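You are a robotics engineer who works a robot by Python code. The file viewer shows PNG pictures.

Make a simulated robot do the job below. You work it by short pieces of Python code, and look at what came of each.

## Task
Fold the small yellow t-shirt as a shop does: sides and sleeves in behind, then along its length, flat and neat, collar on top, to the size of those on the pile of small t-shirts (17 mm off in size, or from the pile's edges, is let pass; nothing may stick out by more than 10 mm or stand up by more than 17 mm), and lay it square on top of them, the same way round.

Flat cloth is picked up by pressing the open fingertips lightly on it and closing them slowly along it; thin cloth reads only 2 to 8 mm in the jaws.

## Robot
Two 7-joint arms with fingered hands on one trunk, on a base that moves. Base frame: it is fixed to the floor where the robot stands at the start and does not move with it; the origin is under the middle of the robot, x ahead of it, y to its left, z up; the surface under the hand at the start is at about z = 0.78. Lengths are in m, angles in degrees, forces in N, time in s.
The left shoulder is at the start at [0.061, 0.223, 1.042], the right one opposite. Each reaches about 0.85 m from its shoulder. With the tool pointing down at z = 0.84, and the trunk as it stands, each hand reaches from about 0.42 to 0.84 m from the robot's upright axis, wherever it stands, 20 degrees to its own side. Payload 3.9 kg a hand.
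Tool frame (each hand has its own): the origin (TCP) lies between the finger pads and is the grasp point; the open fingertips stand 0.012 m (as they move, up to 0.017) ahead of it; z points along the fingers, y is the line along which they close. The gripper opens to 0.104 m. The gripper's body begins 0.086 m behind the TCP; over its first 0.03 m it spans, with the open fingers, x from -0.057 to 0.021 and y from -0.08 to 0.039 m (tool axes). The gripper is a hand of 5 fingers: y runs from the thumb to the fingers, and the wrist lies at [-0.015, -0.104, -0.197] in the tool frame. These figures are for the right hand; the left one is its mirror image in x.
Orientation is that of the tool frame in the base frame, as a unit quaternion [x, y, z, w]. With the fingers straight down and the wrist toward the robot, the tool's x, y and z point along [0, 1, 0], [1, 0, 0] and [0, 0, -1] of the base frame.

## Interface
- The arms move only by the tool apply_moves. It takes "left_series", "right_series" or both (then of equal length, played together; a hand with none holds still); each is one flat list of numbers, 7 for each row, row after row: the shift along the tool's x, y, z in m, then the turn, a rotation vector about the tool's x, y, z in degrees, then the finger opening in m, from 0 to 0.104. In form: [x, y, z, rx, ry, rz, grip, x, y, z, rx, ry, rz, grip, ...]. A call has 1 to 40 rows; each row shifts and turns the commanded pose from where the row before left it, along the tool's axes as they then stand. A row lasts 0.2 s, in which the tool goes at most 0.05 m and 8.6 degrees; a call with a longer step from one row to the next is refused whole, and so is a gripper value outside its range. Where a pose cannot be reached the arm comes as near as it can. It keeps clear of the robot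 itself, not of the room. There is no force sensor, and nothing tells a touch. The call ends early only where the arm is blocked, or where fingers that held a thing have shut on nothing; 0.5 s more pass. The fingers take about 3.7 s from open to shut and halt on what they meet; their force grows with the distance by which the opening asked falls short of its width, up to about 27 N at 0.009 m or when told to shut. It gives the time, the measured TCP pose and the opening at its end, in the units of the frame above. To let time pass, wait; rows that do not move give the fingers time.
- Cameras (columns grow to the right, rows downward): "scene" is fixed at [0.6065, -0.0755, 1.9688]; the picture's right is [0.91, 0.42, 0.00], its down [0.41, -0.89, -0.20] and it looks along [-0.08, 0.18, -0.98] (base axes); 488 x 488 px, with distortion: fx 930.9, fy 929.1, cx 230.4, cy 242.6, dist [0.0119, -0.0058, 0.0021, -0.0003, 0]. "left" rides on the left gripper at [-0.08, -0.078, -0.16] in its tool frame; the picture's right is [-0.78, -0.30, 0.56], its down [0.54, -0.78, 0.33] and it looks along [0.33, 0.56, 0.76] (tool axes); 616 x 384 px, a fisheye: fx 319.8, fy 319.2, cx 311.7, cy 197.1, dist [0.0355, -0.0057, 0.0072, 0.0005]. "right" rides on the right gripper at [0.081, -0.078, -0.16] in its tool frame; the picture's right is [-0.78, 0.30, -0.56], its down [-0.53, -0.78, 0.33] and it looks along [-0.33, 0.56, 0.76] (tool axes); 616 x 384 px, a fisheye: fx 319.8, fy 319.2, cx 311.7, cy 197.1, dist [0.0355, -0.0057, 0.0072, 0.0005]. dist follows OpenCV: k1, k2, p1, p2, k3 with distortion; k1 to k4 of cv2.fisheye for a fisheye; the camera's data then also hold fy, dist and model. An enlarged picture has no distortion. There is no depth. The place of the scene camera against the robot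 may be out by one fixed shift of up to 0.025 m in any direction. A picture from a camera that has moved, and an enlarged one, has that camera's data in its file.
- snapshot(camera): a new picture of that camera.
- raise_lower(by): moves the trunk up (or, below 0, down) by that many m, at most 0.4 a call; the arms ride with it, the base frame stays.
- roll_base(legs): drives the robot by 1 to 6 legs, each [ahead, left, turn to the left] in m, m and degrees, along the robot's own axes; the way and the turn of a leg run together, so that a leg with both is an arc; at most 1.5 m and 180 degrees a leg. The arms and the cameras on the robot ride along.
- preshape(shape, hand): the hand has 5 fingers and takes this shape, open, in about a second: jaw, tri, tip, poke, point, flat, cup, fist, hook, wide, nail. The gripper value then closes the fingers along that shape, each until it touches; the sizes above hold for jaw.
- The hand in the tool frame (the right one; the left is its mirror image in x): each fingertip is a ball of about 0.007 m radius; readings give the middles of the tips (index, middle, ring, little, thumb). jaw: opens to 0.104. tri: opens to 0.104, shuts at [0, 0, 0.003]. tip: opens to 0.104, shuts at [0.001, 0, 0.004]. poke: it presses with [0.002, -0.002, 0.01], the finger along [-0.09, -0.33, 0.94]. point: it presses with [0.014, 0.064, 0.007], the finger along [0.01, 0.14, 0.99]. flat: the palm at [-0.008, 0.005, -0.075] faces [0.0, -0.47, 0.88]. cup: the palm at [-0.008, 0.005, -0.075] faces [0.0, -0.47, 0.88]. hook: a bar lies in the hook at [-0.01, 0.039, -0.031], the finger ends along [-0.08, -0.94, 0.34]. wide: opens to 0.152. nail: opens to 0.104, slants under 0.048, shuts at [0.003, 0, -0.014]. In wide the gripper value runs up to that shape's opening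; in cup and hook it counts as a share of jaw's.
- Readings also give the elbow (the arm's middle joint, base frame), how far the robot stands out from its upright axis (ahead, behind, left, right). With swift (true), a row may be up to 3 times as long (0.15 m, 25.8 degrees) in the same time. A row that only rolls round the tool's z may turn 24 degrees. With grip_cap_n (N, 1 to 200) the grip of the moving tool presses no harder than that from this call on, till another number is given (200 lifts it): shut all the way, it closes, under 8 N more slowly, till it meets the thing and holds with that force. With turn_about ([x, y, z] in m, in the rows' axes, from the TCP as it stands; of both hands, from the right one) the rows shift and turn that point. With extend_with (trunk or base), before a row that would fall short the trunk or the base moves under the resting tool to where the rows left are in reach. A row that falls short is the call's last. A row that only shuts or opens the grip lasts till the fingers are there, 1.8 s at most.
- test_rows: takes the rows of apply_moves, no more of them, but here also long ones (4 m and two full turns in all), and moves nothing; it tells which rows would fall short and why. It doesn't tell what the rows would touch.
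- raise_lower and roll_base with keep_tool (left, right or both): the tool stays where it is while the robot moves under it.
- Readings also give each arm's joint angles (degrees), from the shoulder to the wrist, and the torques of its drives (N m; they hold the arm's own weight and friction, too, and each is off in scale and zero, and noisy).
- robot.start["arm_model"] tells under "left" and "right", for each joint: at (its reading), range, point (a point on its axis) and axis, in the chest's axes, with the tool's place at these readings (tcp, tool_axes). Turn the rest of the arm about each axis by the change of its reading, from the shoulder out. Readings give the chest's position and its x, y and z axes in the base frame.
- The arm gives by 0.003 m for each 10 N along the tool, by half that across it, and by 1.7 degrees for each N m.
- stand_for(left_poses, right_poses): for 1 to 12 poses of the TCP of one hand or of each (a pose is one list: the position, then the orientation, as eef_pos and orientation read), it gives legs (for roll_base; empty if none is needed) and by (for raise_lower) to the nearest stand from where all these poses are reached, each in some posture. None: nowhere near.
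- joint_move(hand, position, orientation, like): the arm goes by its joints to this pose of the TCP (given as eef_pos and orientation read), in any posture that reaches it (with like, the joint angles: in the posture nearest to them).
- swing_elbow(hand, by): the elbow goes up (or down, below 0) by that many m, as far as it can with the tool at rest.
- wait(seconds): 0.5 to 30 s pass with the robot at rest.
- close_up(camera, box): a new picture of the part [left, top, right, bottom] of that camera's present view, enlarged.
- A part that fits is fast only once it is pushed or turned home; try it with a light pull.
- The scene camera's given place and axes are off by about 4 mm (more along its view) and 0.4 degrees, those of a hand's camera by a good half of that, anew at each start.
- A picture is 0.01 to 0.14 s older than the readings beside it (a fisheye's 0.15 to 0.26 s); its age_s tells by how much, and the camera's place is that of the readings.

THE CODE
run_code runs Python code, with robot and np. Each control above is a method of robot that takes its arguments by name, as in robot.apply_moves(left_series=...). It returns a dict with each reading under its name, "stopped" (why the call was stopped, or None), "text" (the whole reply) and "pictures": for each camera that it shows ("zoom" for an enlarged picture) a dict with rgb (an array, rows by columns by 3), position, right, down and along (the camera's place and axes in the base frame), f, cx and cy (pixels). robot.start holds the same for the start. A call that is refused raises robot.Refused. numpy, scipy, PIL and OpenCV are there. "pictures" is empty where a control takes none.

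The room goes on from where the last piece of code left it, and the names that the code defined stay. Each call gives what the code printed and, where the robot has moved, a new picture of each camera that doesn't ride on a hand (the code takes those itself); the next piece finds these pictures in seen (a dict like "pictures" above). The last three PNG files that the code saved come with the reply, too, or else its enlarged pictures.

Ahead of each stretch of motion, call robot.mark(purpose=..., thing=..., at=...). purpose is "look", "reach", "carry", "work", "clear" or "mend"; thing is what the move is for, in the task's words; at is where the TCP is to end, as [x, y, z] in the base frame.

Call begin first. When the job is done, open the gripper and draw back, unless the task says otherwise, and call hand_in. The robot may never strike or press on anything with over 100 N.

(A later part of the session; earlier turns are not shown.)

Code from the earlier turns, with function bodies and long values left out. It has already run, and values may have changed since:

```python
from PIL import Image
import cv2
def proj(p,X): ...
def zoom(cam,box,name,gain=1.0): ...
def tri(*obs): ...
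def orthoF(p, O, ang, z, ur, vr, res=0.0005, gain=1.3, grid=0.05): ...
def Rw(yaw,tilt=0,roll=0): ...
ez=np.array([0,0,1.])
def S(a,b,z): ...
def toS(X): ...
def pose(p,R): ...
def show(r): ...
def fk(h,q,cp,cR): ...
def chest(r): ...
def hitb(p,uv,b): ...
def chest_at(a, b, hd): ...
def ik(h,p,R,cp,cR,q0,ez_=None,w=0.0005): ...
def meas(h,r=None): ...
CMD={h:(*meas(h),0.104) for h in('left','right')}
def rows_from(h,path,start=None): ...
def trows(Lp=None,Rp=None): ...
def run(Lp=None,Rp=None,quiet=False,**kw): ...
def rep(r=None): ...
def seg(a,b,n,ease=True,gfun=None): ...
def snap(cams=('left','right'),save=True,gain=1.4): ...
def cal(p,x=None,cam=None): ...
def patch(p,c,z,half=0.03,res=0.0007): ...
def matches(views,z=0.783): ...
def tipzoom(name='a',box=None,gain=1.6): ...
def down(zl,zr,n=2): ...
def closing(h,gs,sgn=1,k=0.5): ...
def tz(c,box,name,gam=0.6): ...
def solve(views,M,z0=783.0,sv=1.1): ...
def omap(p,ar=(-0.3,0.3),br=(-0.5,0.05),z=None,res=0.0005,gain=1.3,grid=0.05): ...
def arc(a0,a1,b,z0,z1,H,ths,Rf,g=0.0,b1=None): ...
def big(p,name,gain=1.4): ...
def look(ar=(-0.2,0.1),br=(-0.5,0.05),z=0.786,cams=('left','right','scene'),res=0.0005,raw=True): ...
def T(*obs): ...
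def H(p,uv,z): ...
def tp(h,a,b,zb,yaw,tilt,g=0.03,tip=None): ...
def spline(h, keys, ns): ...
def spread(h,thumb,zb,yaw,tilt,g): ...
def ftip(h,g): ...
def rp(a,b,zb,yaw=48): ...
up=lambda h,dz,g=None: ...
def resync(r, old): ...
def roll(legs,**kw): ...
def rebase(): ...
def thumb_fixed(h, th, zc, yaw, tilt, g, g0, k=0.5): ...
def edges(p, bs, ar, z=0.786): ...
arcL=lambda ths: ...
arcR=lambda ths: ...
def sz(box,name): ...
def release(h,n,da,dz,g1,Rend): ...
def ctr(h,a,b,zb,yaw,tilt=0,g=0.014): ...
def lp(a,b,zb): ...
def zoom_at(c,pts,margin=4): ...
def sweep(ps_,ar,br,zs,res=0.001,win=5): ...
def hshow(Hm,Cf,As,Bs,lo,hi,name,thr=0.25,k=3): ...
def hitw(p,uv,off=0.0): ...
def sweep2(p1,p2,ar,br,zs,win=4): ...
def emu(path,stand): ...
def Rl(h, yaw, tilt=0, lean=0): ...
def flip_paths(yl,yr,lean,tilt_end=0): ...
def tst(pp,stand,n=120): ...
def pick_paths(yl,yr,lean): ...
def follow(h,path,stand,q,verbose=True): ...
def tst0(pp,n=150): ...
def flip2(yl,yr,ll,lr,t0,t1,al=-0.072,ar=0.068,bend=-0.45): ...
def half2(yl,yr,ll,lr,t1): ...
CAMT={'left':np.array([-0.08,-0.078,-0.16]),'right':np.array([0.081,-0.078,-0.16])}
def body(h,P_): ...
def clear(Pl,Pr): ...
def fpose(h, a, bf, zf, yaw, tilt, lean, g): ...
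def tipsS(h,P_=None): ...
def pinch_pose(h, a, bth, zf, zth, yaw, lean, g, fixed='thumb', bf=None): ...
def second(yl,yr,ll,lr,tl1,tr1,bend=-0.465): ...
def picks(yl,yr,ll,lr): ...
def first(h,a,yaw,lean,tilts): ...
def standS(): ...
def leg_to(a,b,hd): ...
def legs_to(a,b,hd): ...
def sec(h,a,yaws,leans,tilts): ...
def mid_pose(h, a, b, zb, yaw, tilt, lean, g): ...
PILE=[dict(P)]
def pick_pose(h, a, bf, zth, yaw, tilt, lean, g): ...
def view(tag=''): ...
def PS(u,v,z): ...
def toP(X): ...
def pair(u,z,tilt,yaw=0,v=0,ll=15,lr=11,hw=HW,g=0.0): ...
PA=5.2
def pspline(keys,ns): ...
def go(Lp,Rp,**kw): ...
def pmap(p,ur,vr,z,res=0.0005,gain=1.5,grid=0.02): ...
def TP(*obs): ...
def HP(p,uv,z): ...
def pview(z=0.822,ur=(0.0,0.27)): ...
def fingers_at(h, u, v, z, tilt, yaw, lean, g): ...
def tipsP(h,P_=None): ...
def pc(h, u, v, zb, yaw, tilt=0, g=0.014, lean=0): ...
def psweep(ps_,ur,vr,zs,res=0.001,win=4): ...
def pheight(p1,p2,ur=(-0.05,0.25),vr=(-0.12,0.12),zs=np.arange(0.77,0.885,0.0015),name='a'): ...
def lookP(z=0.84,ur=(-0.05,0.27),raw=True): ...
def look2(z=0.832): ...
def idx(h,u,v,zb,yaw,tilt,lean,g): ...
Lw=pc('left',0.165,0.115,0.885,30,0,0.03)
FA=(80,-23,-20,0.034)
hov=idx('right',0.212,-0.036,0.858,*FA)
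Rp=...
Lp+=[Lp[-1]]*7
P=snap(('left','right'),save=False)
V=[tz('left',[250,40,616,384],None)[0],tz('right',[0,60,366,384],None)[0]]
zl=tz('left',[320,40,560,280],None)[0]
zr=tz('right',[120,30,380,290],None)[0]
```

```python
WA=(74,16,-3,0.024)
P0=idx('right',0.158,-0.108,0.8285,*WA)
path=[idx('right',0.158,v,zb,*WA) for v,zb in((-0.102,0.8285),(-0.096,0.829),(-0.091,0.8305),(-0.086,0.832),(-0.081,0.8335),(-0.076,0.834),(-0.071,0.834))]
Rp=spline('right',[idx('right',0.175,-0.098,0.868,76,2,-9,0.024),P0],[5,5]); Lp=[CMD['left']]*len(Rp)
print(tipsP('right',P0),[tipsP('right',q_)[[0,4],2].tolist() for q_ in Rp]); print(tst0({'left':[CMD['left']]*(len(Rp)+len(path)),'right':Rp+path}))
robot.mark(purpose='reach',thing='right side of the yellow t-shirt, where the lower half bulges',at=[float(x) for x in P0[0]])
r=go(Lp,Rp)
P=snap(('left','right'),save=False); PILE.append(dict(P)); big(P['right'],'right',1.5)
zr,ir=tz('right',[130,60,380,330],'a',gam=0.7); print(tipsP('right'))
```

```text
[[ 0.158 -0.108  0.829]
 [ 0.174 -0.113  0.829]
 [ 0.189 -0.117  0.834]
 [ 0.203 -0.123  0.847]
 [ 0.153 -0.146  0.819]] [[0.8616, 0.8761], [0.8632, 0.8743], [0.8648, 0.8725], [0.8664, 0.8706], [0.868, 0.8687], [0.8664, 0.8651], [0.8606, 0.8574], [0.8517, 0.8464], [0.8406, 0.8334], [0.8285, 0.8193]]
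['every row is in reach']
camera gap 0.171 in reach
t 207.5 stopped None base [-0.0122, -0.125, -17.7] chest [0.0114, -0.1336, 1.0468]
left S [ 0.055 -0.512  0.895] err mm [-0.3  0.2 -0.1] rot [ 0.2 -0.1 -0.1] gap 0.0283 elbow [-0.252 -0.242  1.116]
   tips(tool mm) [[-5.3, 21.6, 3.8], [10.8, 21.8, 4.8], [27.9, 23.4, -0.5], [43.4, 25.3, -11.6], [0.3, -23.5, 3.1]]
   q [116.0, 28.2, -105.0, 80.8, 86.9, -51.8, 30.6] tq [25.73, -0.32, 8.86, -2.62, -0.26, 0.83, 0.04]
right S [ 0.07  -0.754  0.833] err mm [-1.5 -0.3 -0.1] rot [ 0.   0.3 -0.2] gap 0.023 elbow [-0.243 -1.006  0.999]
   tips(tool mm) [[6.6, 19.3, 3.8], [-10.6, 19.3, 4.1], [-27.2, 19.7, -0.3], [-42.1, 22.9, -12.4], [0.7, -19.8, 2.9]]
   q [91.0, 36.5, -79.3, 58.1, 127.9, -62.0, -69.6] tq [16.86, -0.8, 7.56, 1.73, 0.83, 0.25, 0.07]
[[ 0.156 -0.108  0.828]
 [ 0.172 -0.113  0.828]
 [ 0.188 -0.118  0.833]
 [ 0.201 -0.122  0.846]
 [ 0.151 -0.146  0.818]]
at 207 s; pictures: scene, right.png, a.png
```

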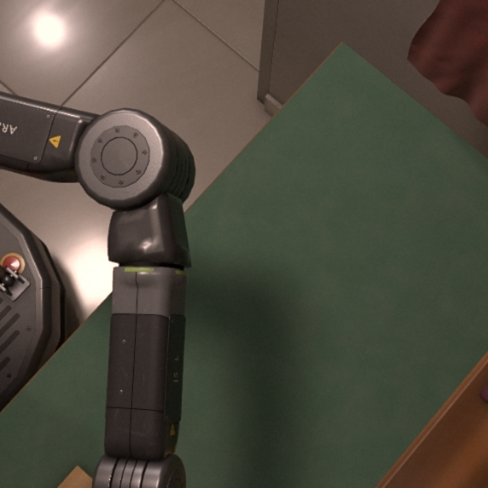

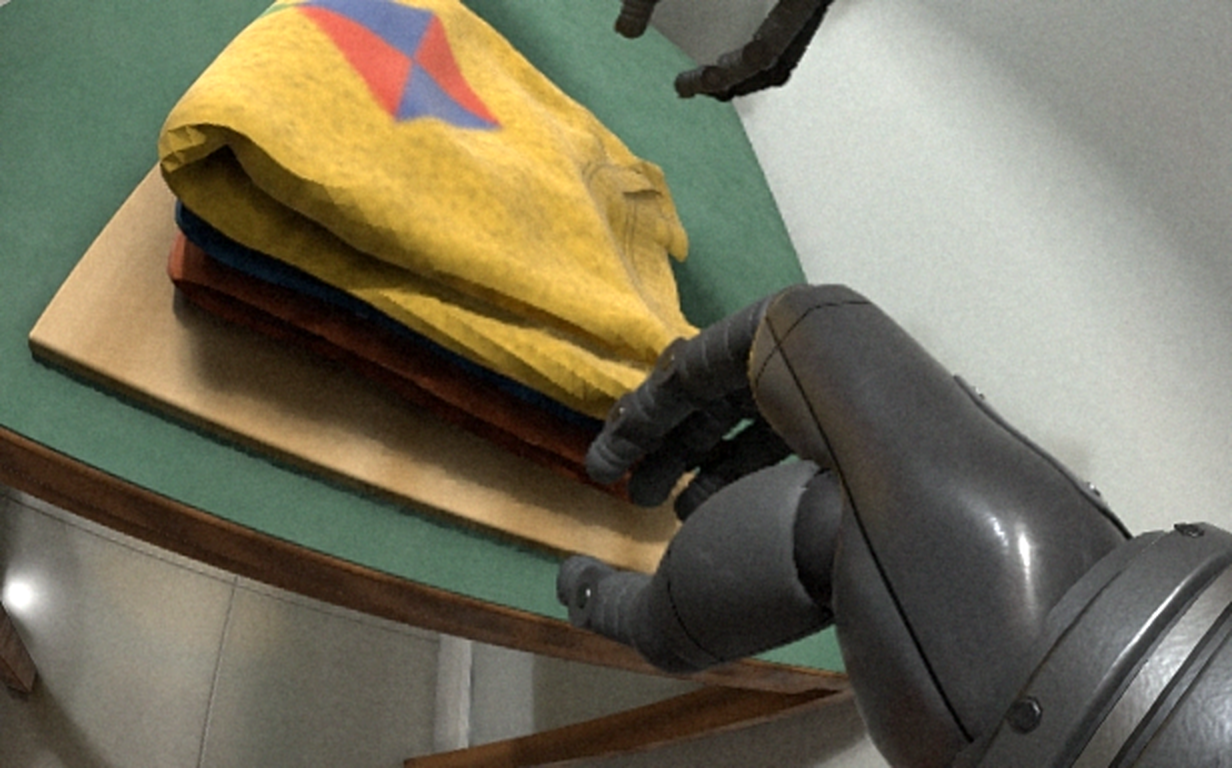

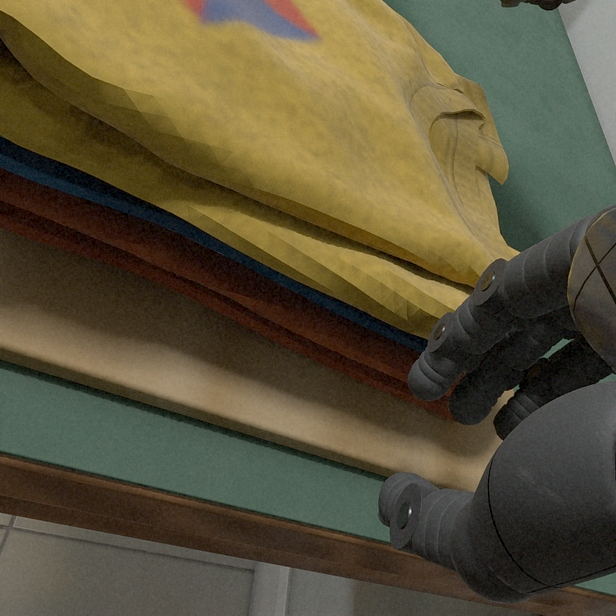

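```python
def smap(p,v,ur=(-0.03,0.24),zr_=(0.775,0.885),res=0.00025,gam=0.6):
    us=np.arange(ur[0],ur[1],res); zs=np.arange(zr_[1],zr_[0],-res); U,Z=np.meshgrid(us,zs)
    eu=PS(1,0,0)-PS(0,0,0); Q=PS(0,v,0)+U[...,None]*eu+Z[...,None]*ez
    uv=proj(cal(p),Q).astype(np.float32); im=cv2.remap(p['rgb'],uv[...,0],uv[...,1],cv2.INTER_CUBIC)
    im=(255*(im/255.)**gam*1.15).clip(0,255).astype(np.uint8).copy()
    for u in np.arange(np.ceil(ur[0]/0.02)*0.02,ur[1],0.02):
        j=int((u-ur[0])/res); im[::4,j]=255; cv2.putText(im,'%.2f'%u,(j+2,12),0,0.4,(255,255,255),1)
    for z in np.arange(np.ceil(zr_[0]/0.01)*0.01,zr_[1],0.01):
        i=min(int((zr_[1]-z)/res),len(zs)-1); im[i,::4]=255; cv2.putText(im,'%.2f'%z,(2,i-2),0,0.4,(255,255,255),1)
    return im
zr=tz('right',[50,10,360,290],None)[0]; SV1=zr
Image.fromarray(np.vstack([smap(zr,v) for v in(-0.078,-0.09)])).save('b.png')
```

```text
at 207 s; pictures: b.png
```

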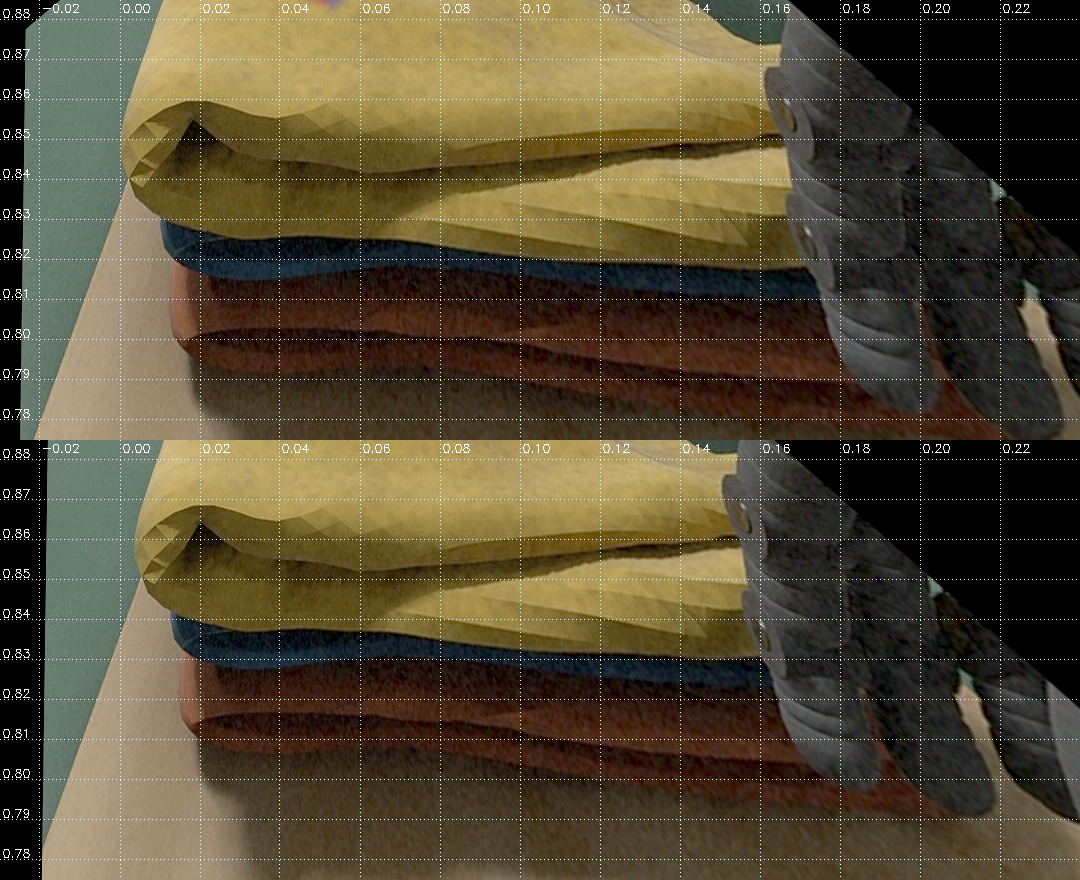

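```python
path=[idx('right',0.16,v,zb,*WA) for v,zb in((-0.103,0.830),(-0.098,0.831),(-0.093,0.8325),(-0.088,0.834),(-0.083,0.8355),(-0.078,0.836),(-0.074,0.836))]
robot.mark(purpose='work',thing='yellow t-shirt: roll the bulging side fold in',at=[float(x) for x in path[-1][0]])
r=go([CMD['left']]*len(path),path)
P=snap(('left','right'),save=False); PILE.append(dict(P)); big(P['right'],'right',1.5)
zr,ir=tz('right',[130,60,380,330],'a',gam=0.7); print(tipsP('right')[[0,1]])
zl=tz('left',[250,40,616,384],None)[0]
Image.fromarray(np.hstack([pmap(q_,(-0.05,0.27),(-0.13,0.12),0.835,res=0.0004) for q_ in (V[0],zl)])).save('b.png')
```

```text
camera gap 0.28 in reach
t 209.4 stopped None base [-0.0122, -0.125, -17.7] chest [0.0114, -0.1335, 1.0468]
left S [ 0.055 -0.512  0.895] err mm [-0.5 -0.1  0.6] rot [ 0.2 -0.1 -0.1] gap 0.0283 elbow [-0.252 -0.243  1.116]
   tips(tool mm) [[-5.3, 21.6, 3.8], [10.8, 21.8, 4.8], [27.9, 23.4, -0.5], [43.4, 25.3, -11.6], [0.3, -23.5, 3.1]]
   q [116.1, 28.2, -105.0, 80.8, 87.0, -51.8, 30.6] tq [25.87, -0.11, 8.32, -2.08, -0.31, 0.82, 0.04]
right S [ 0.067 -0.72   0.841] err mm [-2.5 -0.3  0.6] rot [ 0.   0.3 -0.2] gap 0.023 elbow [-0.237 -0.994  1.001]
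   tips(tool mm) [[6.1, 17.2, 3.1], [-10.6, 19.3, 4.1], [-27.2, 19.7, -0.3], [-42.1, 22.9, -12.4], [0.7, -19.8, 2.9]]
   q [91.7, 34.3, -79.5, 60.5, 125.6, -59.5, -65.0] tq [16.25, -0.62, 7.99, 1.79, 0.83, 0.44, -0.03]
[[ 0.157 -0.076  0.836]
 [ 0.173 -0.078  0.836]]
at 210 s; pictures: scene, right.png, a.png, b.png
```

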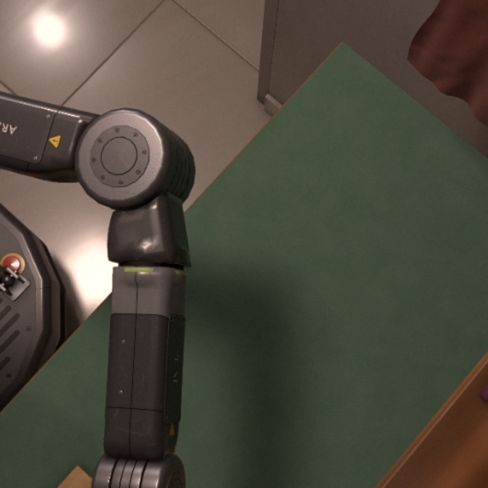

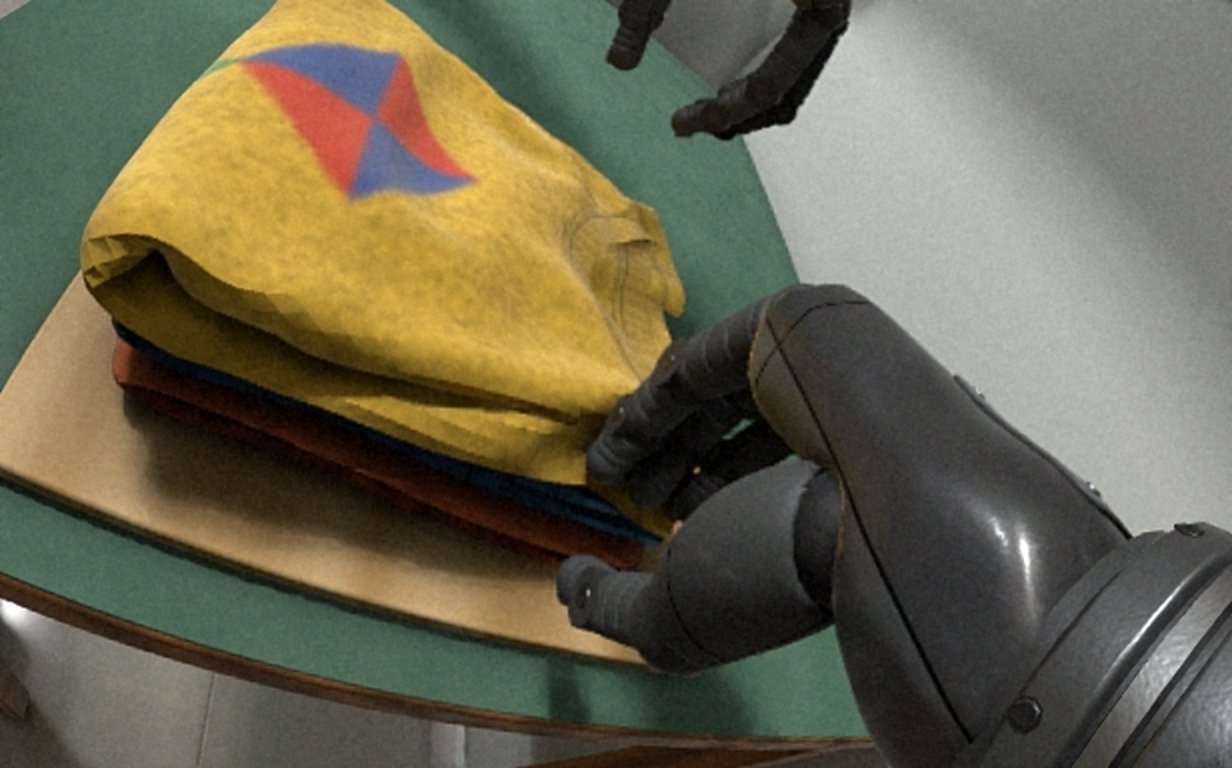

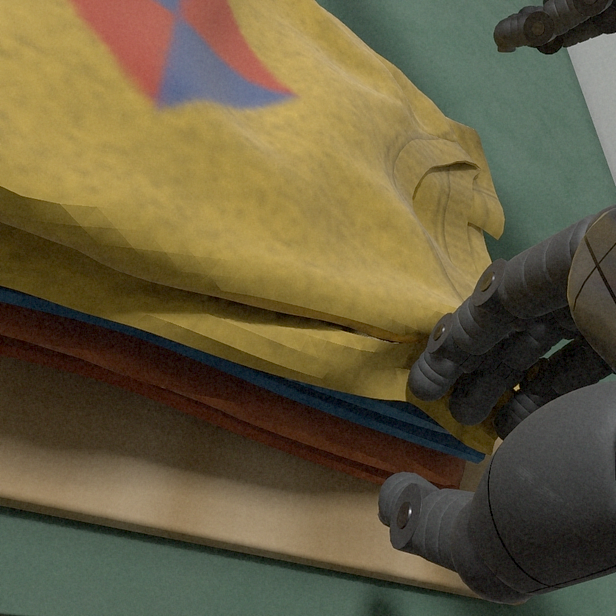

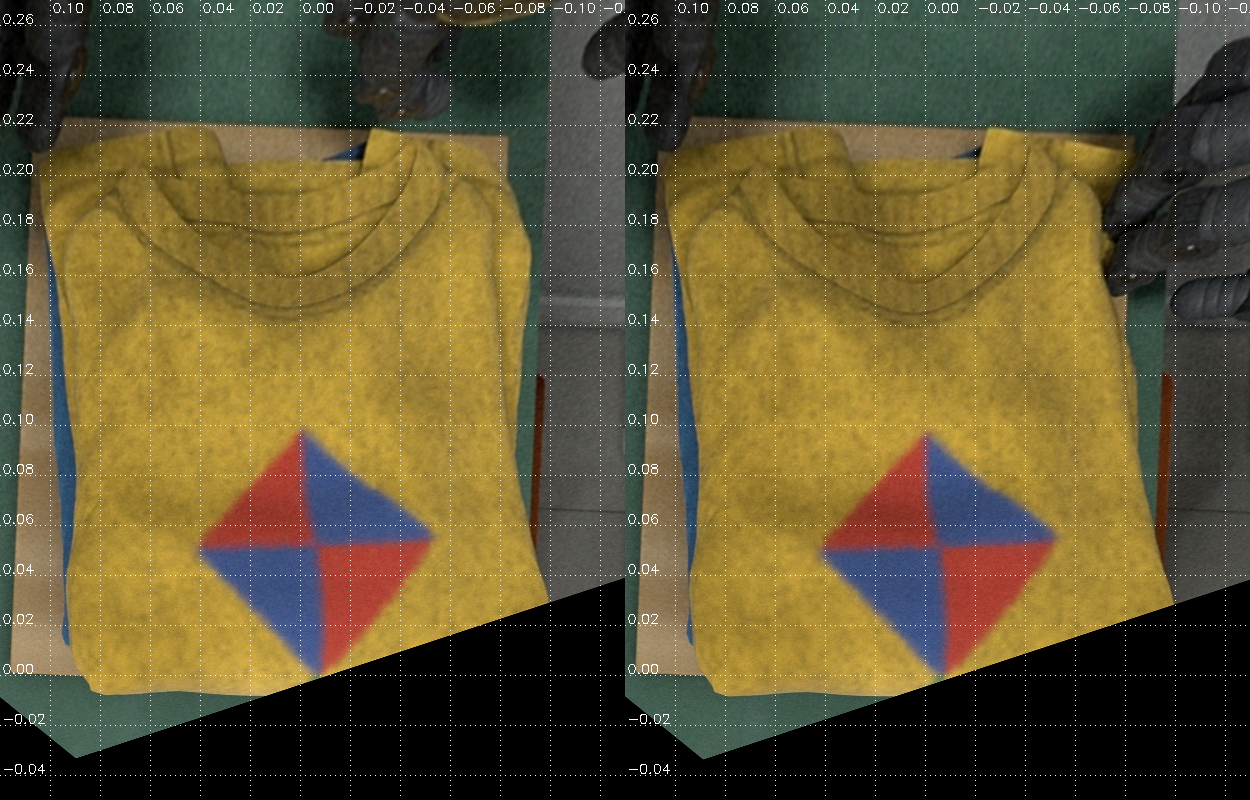

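```python
def th(h,u,v,zb,yaw,tilt,lean,g):
    # pose by the thumb tip: centre over (u,v), bottom at told height zb; yaw>0 = toe-in
    s=1 if h=='right' else -1; R=Rl(h,PA+s*yaw,tilt,lean)
    return (PS(u,v,zb+0.007-0.0012)-R@np.array([0,-g/2-0.0076,0.003]),R,g)
bL=th('left',0.15,0.074,0.8375,16,-5,4,0.06); bR=th('right',0.152,-0.054,0.8375,16,-5,6,0.06)
print(tipsP('left',bL),tipsP('right',bR),clear(bL,bR))
for y,l in((20,4),(22,6),(24,6)):
    print(y,l,clear(th('left',0.15,0.074,0.8375,y,-5,l,0.06),th('right',0.152,-0.054,0.8375,y,-5,l,0.06)),clear(th('left',0.17,0.074,0.8375,y,-6,l,0.04),th('right',0.172,-0.056,0.8375,y,-6,l,0.04)))
```

```text
[[0.22  0.048 0.83 ]
 [0.224 0.064 0.829]
 [0.23  0.079 0.832]
 [0.237 0.095 0.843]
 [0.15  0.074 0.838]] [[ 0.222 -0.028  0.831]
 [ 0.226 -0.044  0.829]
 [ 0.232 -0.059  0.831]
 [ 0.239 -0.075  0.841]
 [ 0.152 -0.054  0.838]] (np.float64(-0.032), (0, 0), np.float64(0.016))
20 4 (np.float64(-0.032), (0, 0), np.float64(0.016)) (np.float64(-0.025), (0, 0), np.float64(0.023))
22 6 (np.float64(-0.018), (0, 0), np.float64(0.03)) (np.float64(-0.011), (0, 0), np.float64(0.037))
24 6 (np.float64(-0.014), (0, 0), np.float64(0.034)) (np.float64(-0.007), (0, 0), np.float64(0.041))
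at 210 s; pictures: none, as the robot has not moved
```

```python
for y,l in((6,18),(10,16),(10,18),(14,15),(14,17)):
    a_=th('left',0.15,0.076,0.8375,y,-2,l,0.06); b_=th('right',0.152,-0.055,0.8375,y,-2,l,0.06)
    c_=th('left',0.17,0.076,0.8375,y,-3,l,0.04); d_=th('right',0.172,-0.057,0.8375,y,-3,l,0.04)
    print(y,l,clear(a_,b_),clear(c_,d_),tst0({'left':[a_,c_],'right':[b_,d_]})); print('   ',tipsP('left',a_)[:4].tolist(),tipsP('right',b_)[:3].tolist())
```

```text
6 18 (np.float64(0.038), (0, 0), np.float64(0.086)) (np.float64(0.041), (0, 0), np.float64(0.089)) ['every row is in reach']
    [[0.2234, 0.0626, 0.8357], [0.225, 0.0783, 0.8305], [0.2277, 0.0945, 0.8289], [0.2319, 0.1131, 0.8358]] [[0.2254, -0.0416, 0.8357], [0.227, -0.0573, 0.8305], [0.2297, -0.0734, 0.8289]]
10 16 (np.float64(0.031), (0, 0), np.float64(0.079)) (np.float64(0.035), (0, 0), np.float64(0.083)) ['every row is in reach']
    [[0.2222, 0.0575, 0.8355], [0.2251, 0.0732, 0.8309], [0.2288, 0.0891, 0.8298], [0.2344, 0.1073, 0.8374]] [[0.2242, -0.0365, 0.8355], [0.2271, -0.0522, 0.8309], [0.2309, -0.0681, 0.8298]]
10 18 (np.float64(0.043), (0, 0), np.float64(0.091)) (np.float64(0.048), (0, 0), np.float64(0.096)) ['every row is in reach']
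    [[0.2222, 0.0575, 0.8357], [0.2251, 0.0731, 0.8305], [0.2288, 0.0889, 0.8289], [0.2343, 0.1074, 0.8358]] [[0.2243, -0.0366, 0.8357], [0.227, -0.0521, 0.8305], [0.2308, -0.068, 0.8289]]
14 15 (np.float64(0.031), (0, 0), np.float64(0.079)) (np.float64(0.036), (0, 0), np.float64(0.084)) ['every row is in reach']
    [[0.2208, 0.0525, 0.8354], [0.2247, 0.068, 0.8311], [0.2296, 0.0837, 0.8303], [0.2364, 0.1013, 0.8381]] [[0.2228, -0.0315, 0.8354], [0.2268, -0.047, 0.8311], [0.2316, -0.0626, 0.8303]]
14 17 (np.float64(0.043), (0, 0), np.float64(0.091)) (np.float64(0.048), (0, 0), np.float64(0.096)) ['every row is in reach']
    [[0.2208, 0.0525, 0.8356], [0.2247, 0.0679, 0.8307], [0.2295, 0.0835, 0.8294], [0.2364, 0.1014, 0.8366]] [[0.2228, -0.0315, 0.8356], [0.2267, -0.0469, 0.8307], [0.2316, -0.0625, 0.8294]]
at 210 s; pictures: scene
```

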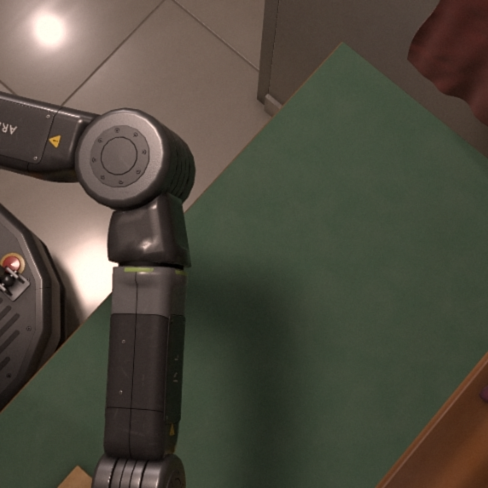

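```python
BA=(10,-3,15)
hL=th('left',0.15,0.076,0.872,*BA,0.06); hR=th('right',0.152,-0.055,0.872,*BA,0.06)
Rp=spline('right',[idx('right',0.16,-0.076,0.856,72,13,-2,0.024),idx('right',0.19,-0.066,0.878,42,4,7,0.045),hR],[3,5,6])
Lp=[CMD['left']]*4+seg(CMD['left'],hL,10)
print([tipsP('right',q_)[4].tolist() for q_ in Rp])
robot.mark(purpose='reach',thing='shoulders of the yellow t-shirt, to draw the collar level with the pile',at=[float(x) for x in hR[0]])
r=go(Lp,Rp)
P=snap(('left','right'),save=False); PILE.append(dict(P)); big(P['right'],'right',1.5); big(P['left'],'left',1.5)
V=[tz('left',[250,60,616,384],None)[0],tz('right',[0,60,366,384],None)[0]]
Image.fromarray(np.hstack([pmap(q_,(-0.05,0.27),(-0.13,0.12),0.838,res=0.0004) for q_ in V])).save('b.png')
```

```text
[[0.1544, -0.1128, 0.8348], [0.1539, -0.1135, 0.8421], [0.1537, -0.1138, 0.8487], [0.1483, -0.1223, 0.8531], [0.1476, -0.1202, 0.8602], [0.1479, -0.1173, 0.8667], [0.1488, -0.114, 0.8717], [0.1497, -0.1102, 0.8743], [0.1449, -0.1096, 0.8743], [0.1457, -0.1017, 0.8748], [0.1467, -0.092, 0.875], [0.1481, -0.0807, 0.8747], [0.1498, -0.0683, 0.8739], [0.152, -0.055, 0.8722]]
camera gap 0.072 in reach
t 212.9 stopped None base [-0.0121, -0.125, -17.7] chest [0.0116, -0.1334, 1.047]
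left S [ 0.082 -0.553  0.879] err mm [-0.2 -0.   0.3] rot [-0.1 -0.1 -0.1] gap 0.0594 elbow [-0.233 -0.276  1.101]
   tips(tool mm) [[-6.1, 36.5, 5.0], [11.8, 36.4, 3.9], [27.9, 37.1, -0.1], [42.1, 40.8, -11.8], [0.1, -37.7, 2.3]]
   q [112.6, 21.7, -105.1, 71.9, 87.7, -49.9, 53.5] tq [27.86, 0.84, 8.39, -1.92, -0.4, 0.86, 0.07]
right S [ 0.092 -0.671  0.879] err mm [-2.4  0.4  0.4] rot [0.1 0.3 0.1] gap 0.0588 elbow [-0.22  -0.948  1.107]
   tips(tool mm) [[5.7, 37.1, 5.0], [-11.1, 36.9, 3.9], [-28.4, 36.8, 0.4], [-42.1, 39.4, -11.9], [-0.2, -38.4, 2.2]]
   q [114.2, 25.3, -109.1, 68.8, 101.0, -46.1, 34.9] tq [17.42, -1.51, 7.56, -0.86, 0.03, 0.73, -0.01]
at 213 s; pictures: scene, right.png, left.png, b.png
```

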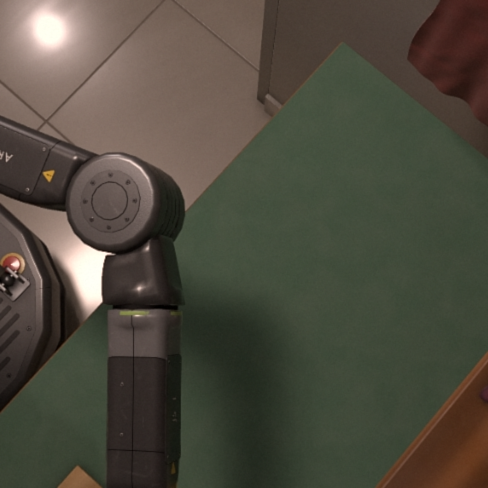

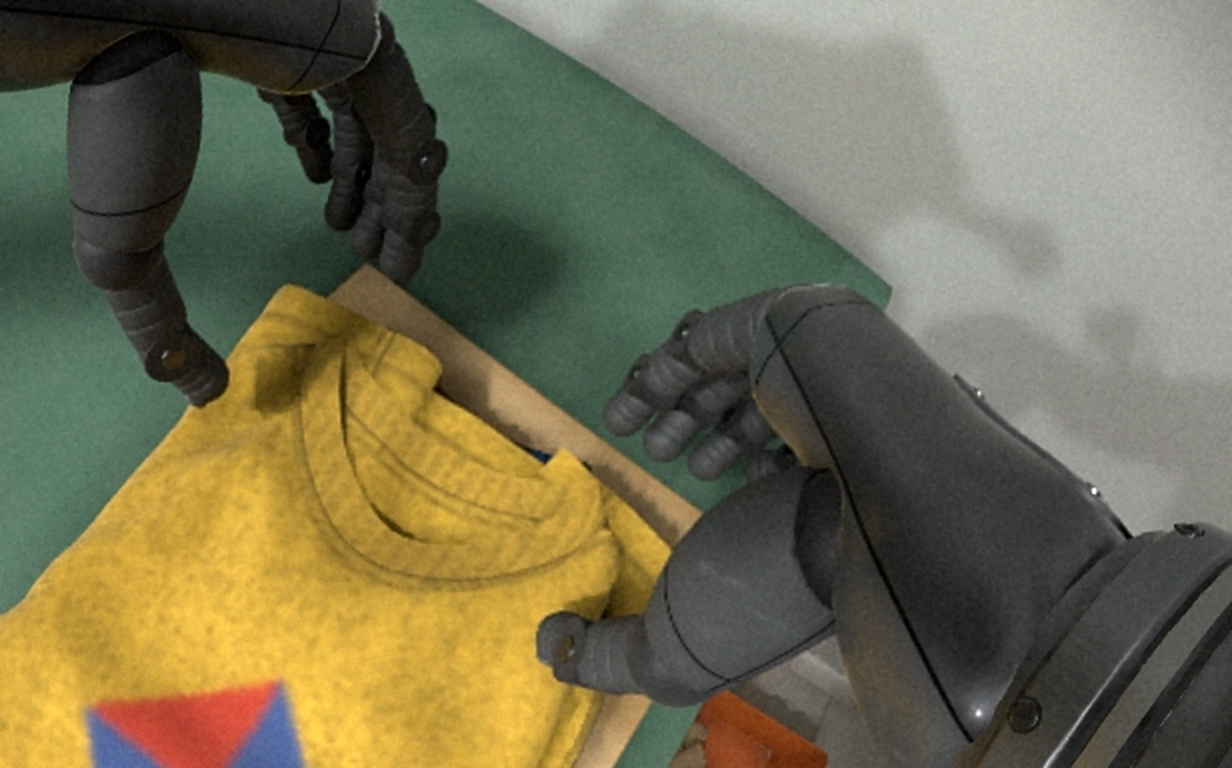

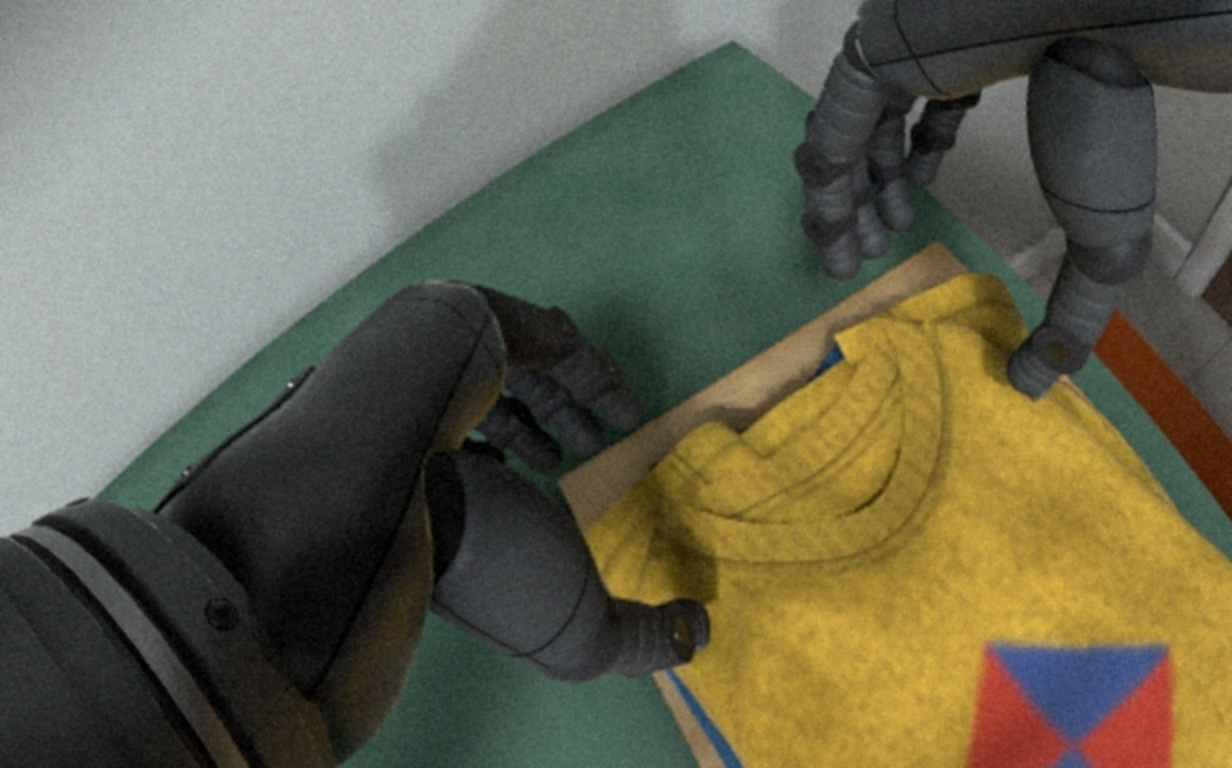

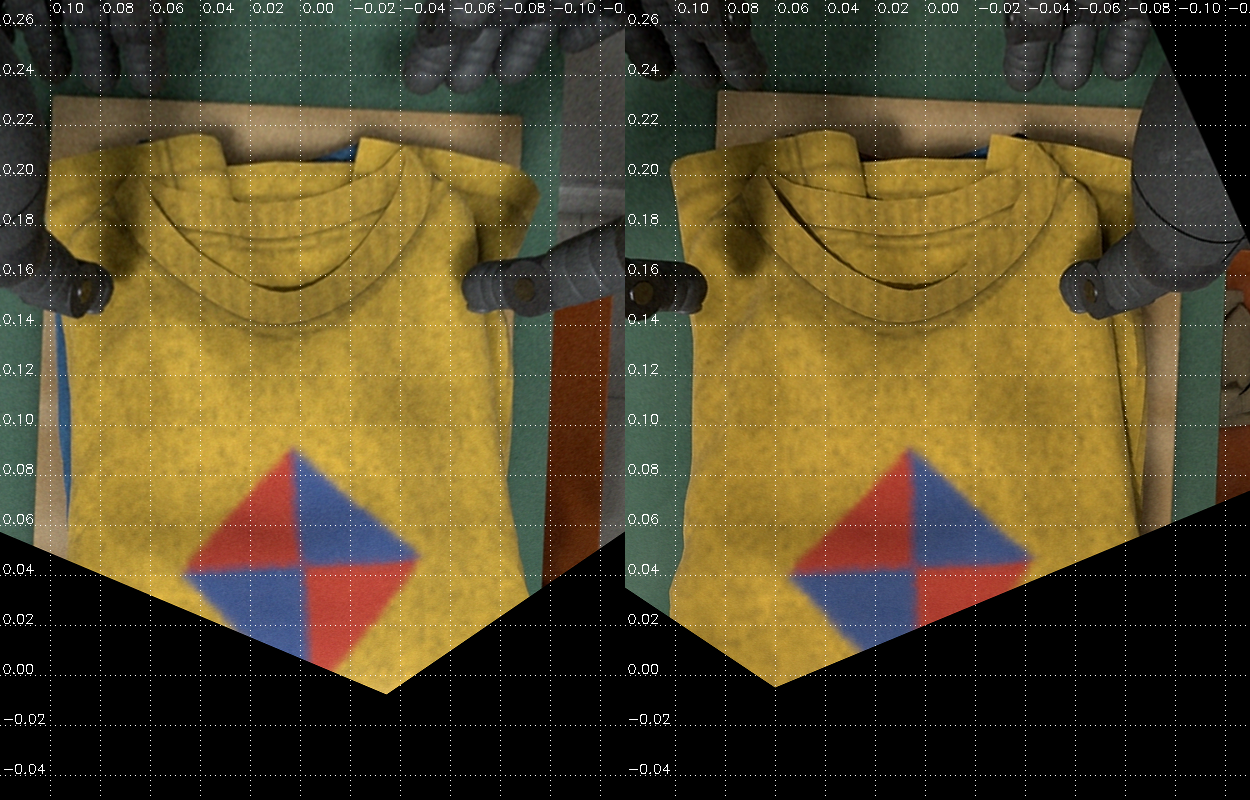

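```python
CA=(2,-3,8,0.05)
k=idx('right',0.2,-0.118,0.835,*CA)
Rp=spline('right',[idx('right',0.208,-0.1,0.868,5,-3,11,0.05),k],[4,4]); Lp=[CMD['left']]*8
robot.mark(purpose='reach',thing='right hem corner of the yellow t-shirt',at=[float(x) for x in k[0]])
r=go(Lp,Rp)
P=snap(('left','right'),save=False); PILE.append(dict(P)); big(P['right'],'right',1.5)
zl,il=tz('left',[420,110,560,250],None,gam=0.7); zr,ir=tz('right',[190,130,340,280],None,gam=0.7)
Image.fromarray(np.hstack([il,ir])).save('a.png')
Image.fromarray(np.vstack([np.hstack([pmap(q_,(0.12,0.24),(-0.13,-0.01),zz,res=0.0003,grid=0.01) for zz in(0.826,0.833,0.84)]) for q_ in (zl,zr)])).save('b.png'); print(tipsP('right'))
```

```text
camera gap 0.087 in reach
t 215.0 stopped None base [-0.0121, -0.125, -17.7] chest [0.0117, -0.1336, 1.0463]
left S [ 0.082 -0.553  0.879] err mm [-0.2  0.   0.3] rot [-0.1 -0.1 -0.1] gap 0.0594 elbow [-0.233 -0.276  1.101]
   tips(tool mm) [[-6.1, 36.5, 5.0], [11.8, 36.4, 3.9], [27.9, 37.1, -0.1], [42.1, 40.8, -11.8], [0.1, -37.7, 2.3]]
   q [112.7, 21.7, -105.0, 71.9, 87.8, -50.0, 53.5] tq [27.83, 0.36, 8.14, -2.47, -0.37, 0.85, 0.04]
right S [ 0.079 -0.75   0.847] err mm [-2.3  0.2  1. ] rot [ 0.4  0.1 -0.4] gap 0.0498 elbow [-0.242 -0.989  1.116]
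   tips(tool mm) [[5.8, 32.0, 4.1], [-10.8, 31.8, 4.4], [-27.3, 32.9, -0.3], [-41.3, 34.6, -11.8], [-0.1, -32.7, 3.3]]
   q [117.8, 33.0, -117.3, 79.4, 89.2, -45.1, 47.5] tq [16.28, -2.09, 7.88, -1.17, -0.22, 0.51, 0.01]
[[ 0.198 -0.117  0.835]
 [ 0.198 -0.134  0.832]
 [ 0.2   -0.151  0.834]
 [ 0.203 -0.166  0.843]
 [ 0.133 -0.126  0.838]]
at 215 s; pictures: scene, right.png, a.png, b.png
```

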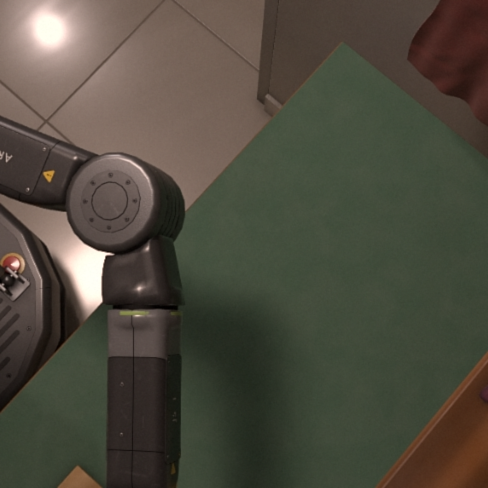

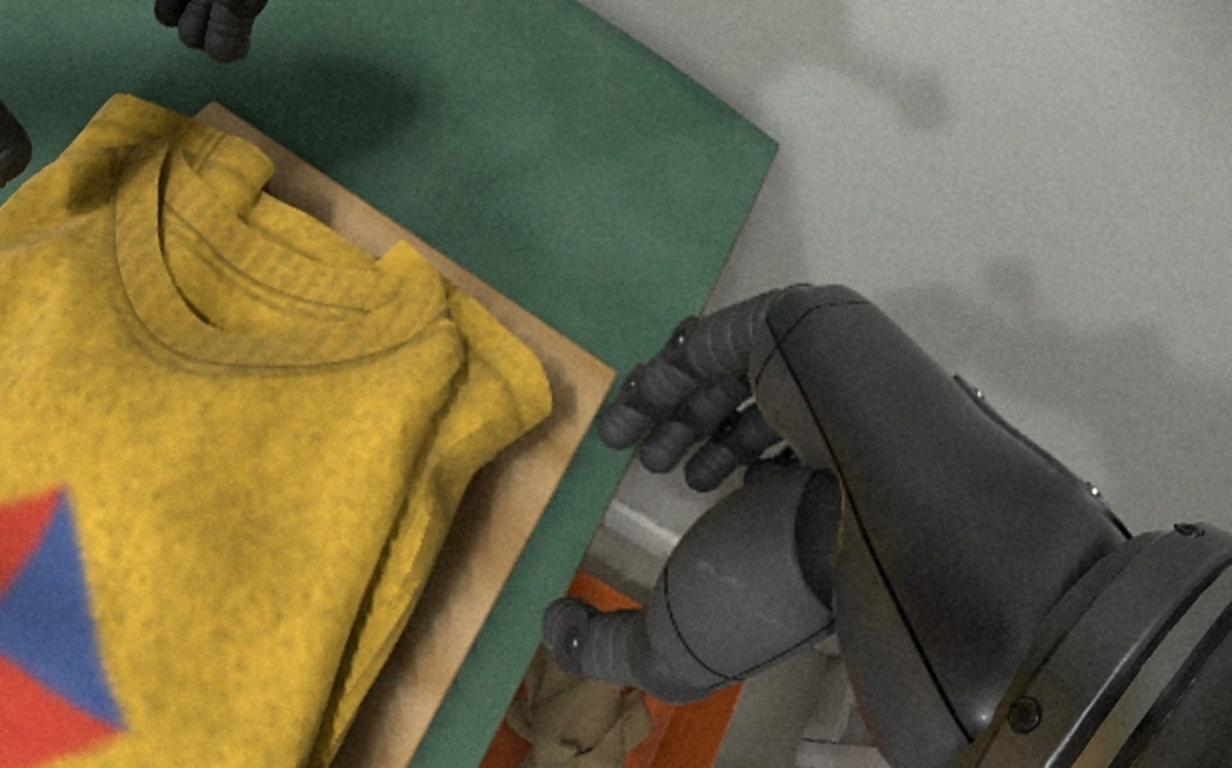

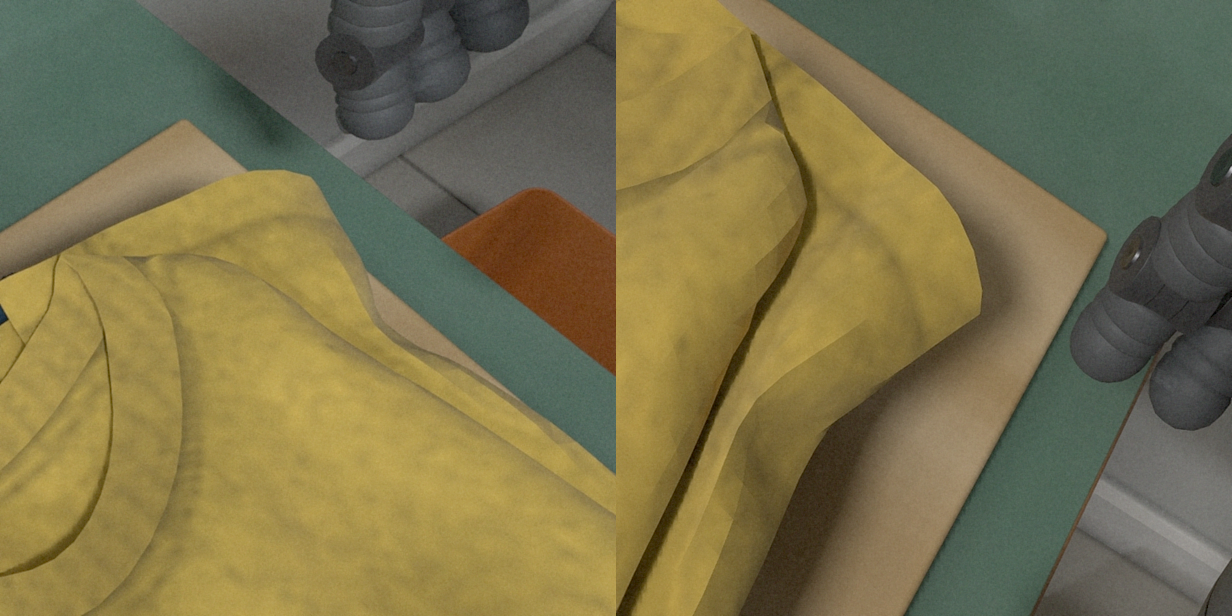

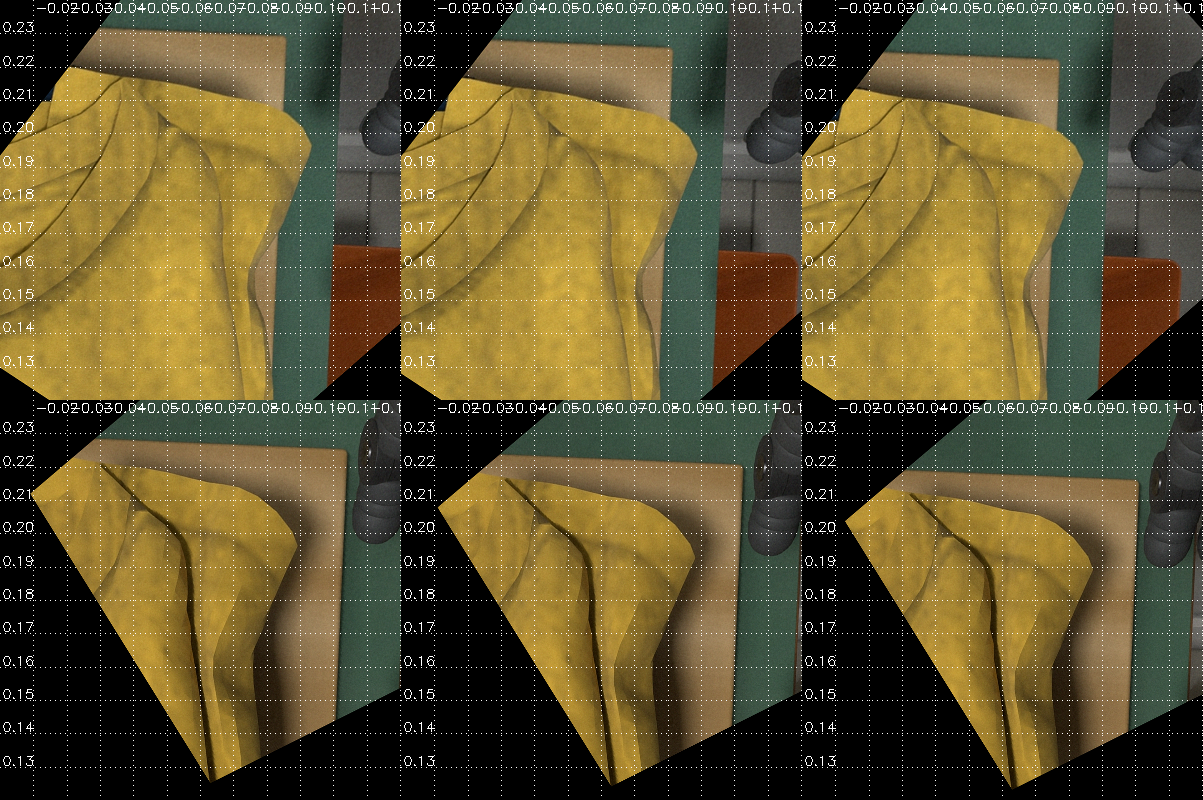

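```python
CA=(8,-3,8,0.05)
path=[idx('right',0.197+0.0005*i,v,zb,*CA) for i,(v,zb) in enumerate(((-0.112,0.830),(-0.106,0.829),(-0.100,0.830),(-0.094,0.832),(-0.088,0.834),(-0.082,0.835),(-0.076,0.8345),(-0.071,0.8335),(-0.067,0.833)))]
robot.mark(purpose='work',thing='yellow t-shirt: roll the right hem corner in',at=[float(x) for x in path[-1][0]])
r=go([CMD['left']]*len(path),path)
P=snap(('left','right'),save=False); PILE.append(dict(P)); big(P['right'],'right',1.5)
zl,il=tz('left',[400,110,560,270],None,gam=0.7); zr,ir=tz('right',[200,130,370,300],None,gam=0.7)
Image.fromarray(np.hstack([il,ir])).save('a.png')
V2=[tz('left',[250,60,616,384],None)[0],tz('right',[0,60,366,384],None)[0]]
Image.fromarray(np.hstack([pmap(q_,(0.02,0.27),(-0.13,0.12),0.838,res=0.0004) for q_ in (V[0],V2[0],V2[1])])).save('b.png'); print(tipsP('right'))
```

```text
camera gap 0.089 in reach
t 217.5 stopped None base [-0.0122, -0.125, -17.7] chest [0.0111, -0.1334, 1.0476]
left S [ 0.082 -0.553  0.879] err mm [-0.3 -0.1  0.3] rot [-0.1 -0.1 -0.1] gap 0.0594 elbow [-0.233 -0.276  1.102]
   tips(tool mm) [[-6.1, 36.5, 5.0], [11.8, 36.4, 3.9], [27.9, 37.1, -0.1], [42.1, 40.8, -11.8], [0.1, -37.7, 2.3]]
   q [112.5, 21.6, -105.1, 71.8, 87.7, -49.8, 53.4] tq [27.39, 0.07, 8.38, -2.6, -0.32, 0.83, -0.01]
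right S [ 0.076 -0.702  0.845] err mm [-2.2 -0.1  1. ] rot [ 0.4  0.1 -0.1] gap 0.0501 elbow [-0.228 -0.963  1.113]
   tips(tool mm) [[5.8, 32.0, 4.1], [-10.8, 31.8, 4.4], [-27.3, 32.9, -0.3], [-41.3, 34.6, -11.8], [-0.1, -32.7, 3.3]]
   q [115.9, 27.8, -115.5, 77.0, 90.9, -44.5, 44.2] tq [16.48, -2.72, 7.77, -0.86, -0.07, 0.62, 0.08]
[[ 0.199 -0.067  0.833]
 [ 0.201 -0.083  0.83 ]
 [ 0.204 -0.1    0.832]
 [ 0.209 -0.115  0.841]
 [ 0.136 -0.082  0.836]]
at 218 s; pictures: scene, right.png, a.png, b.png
```

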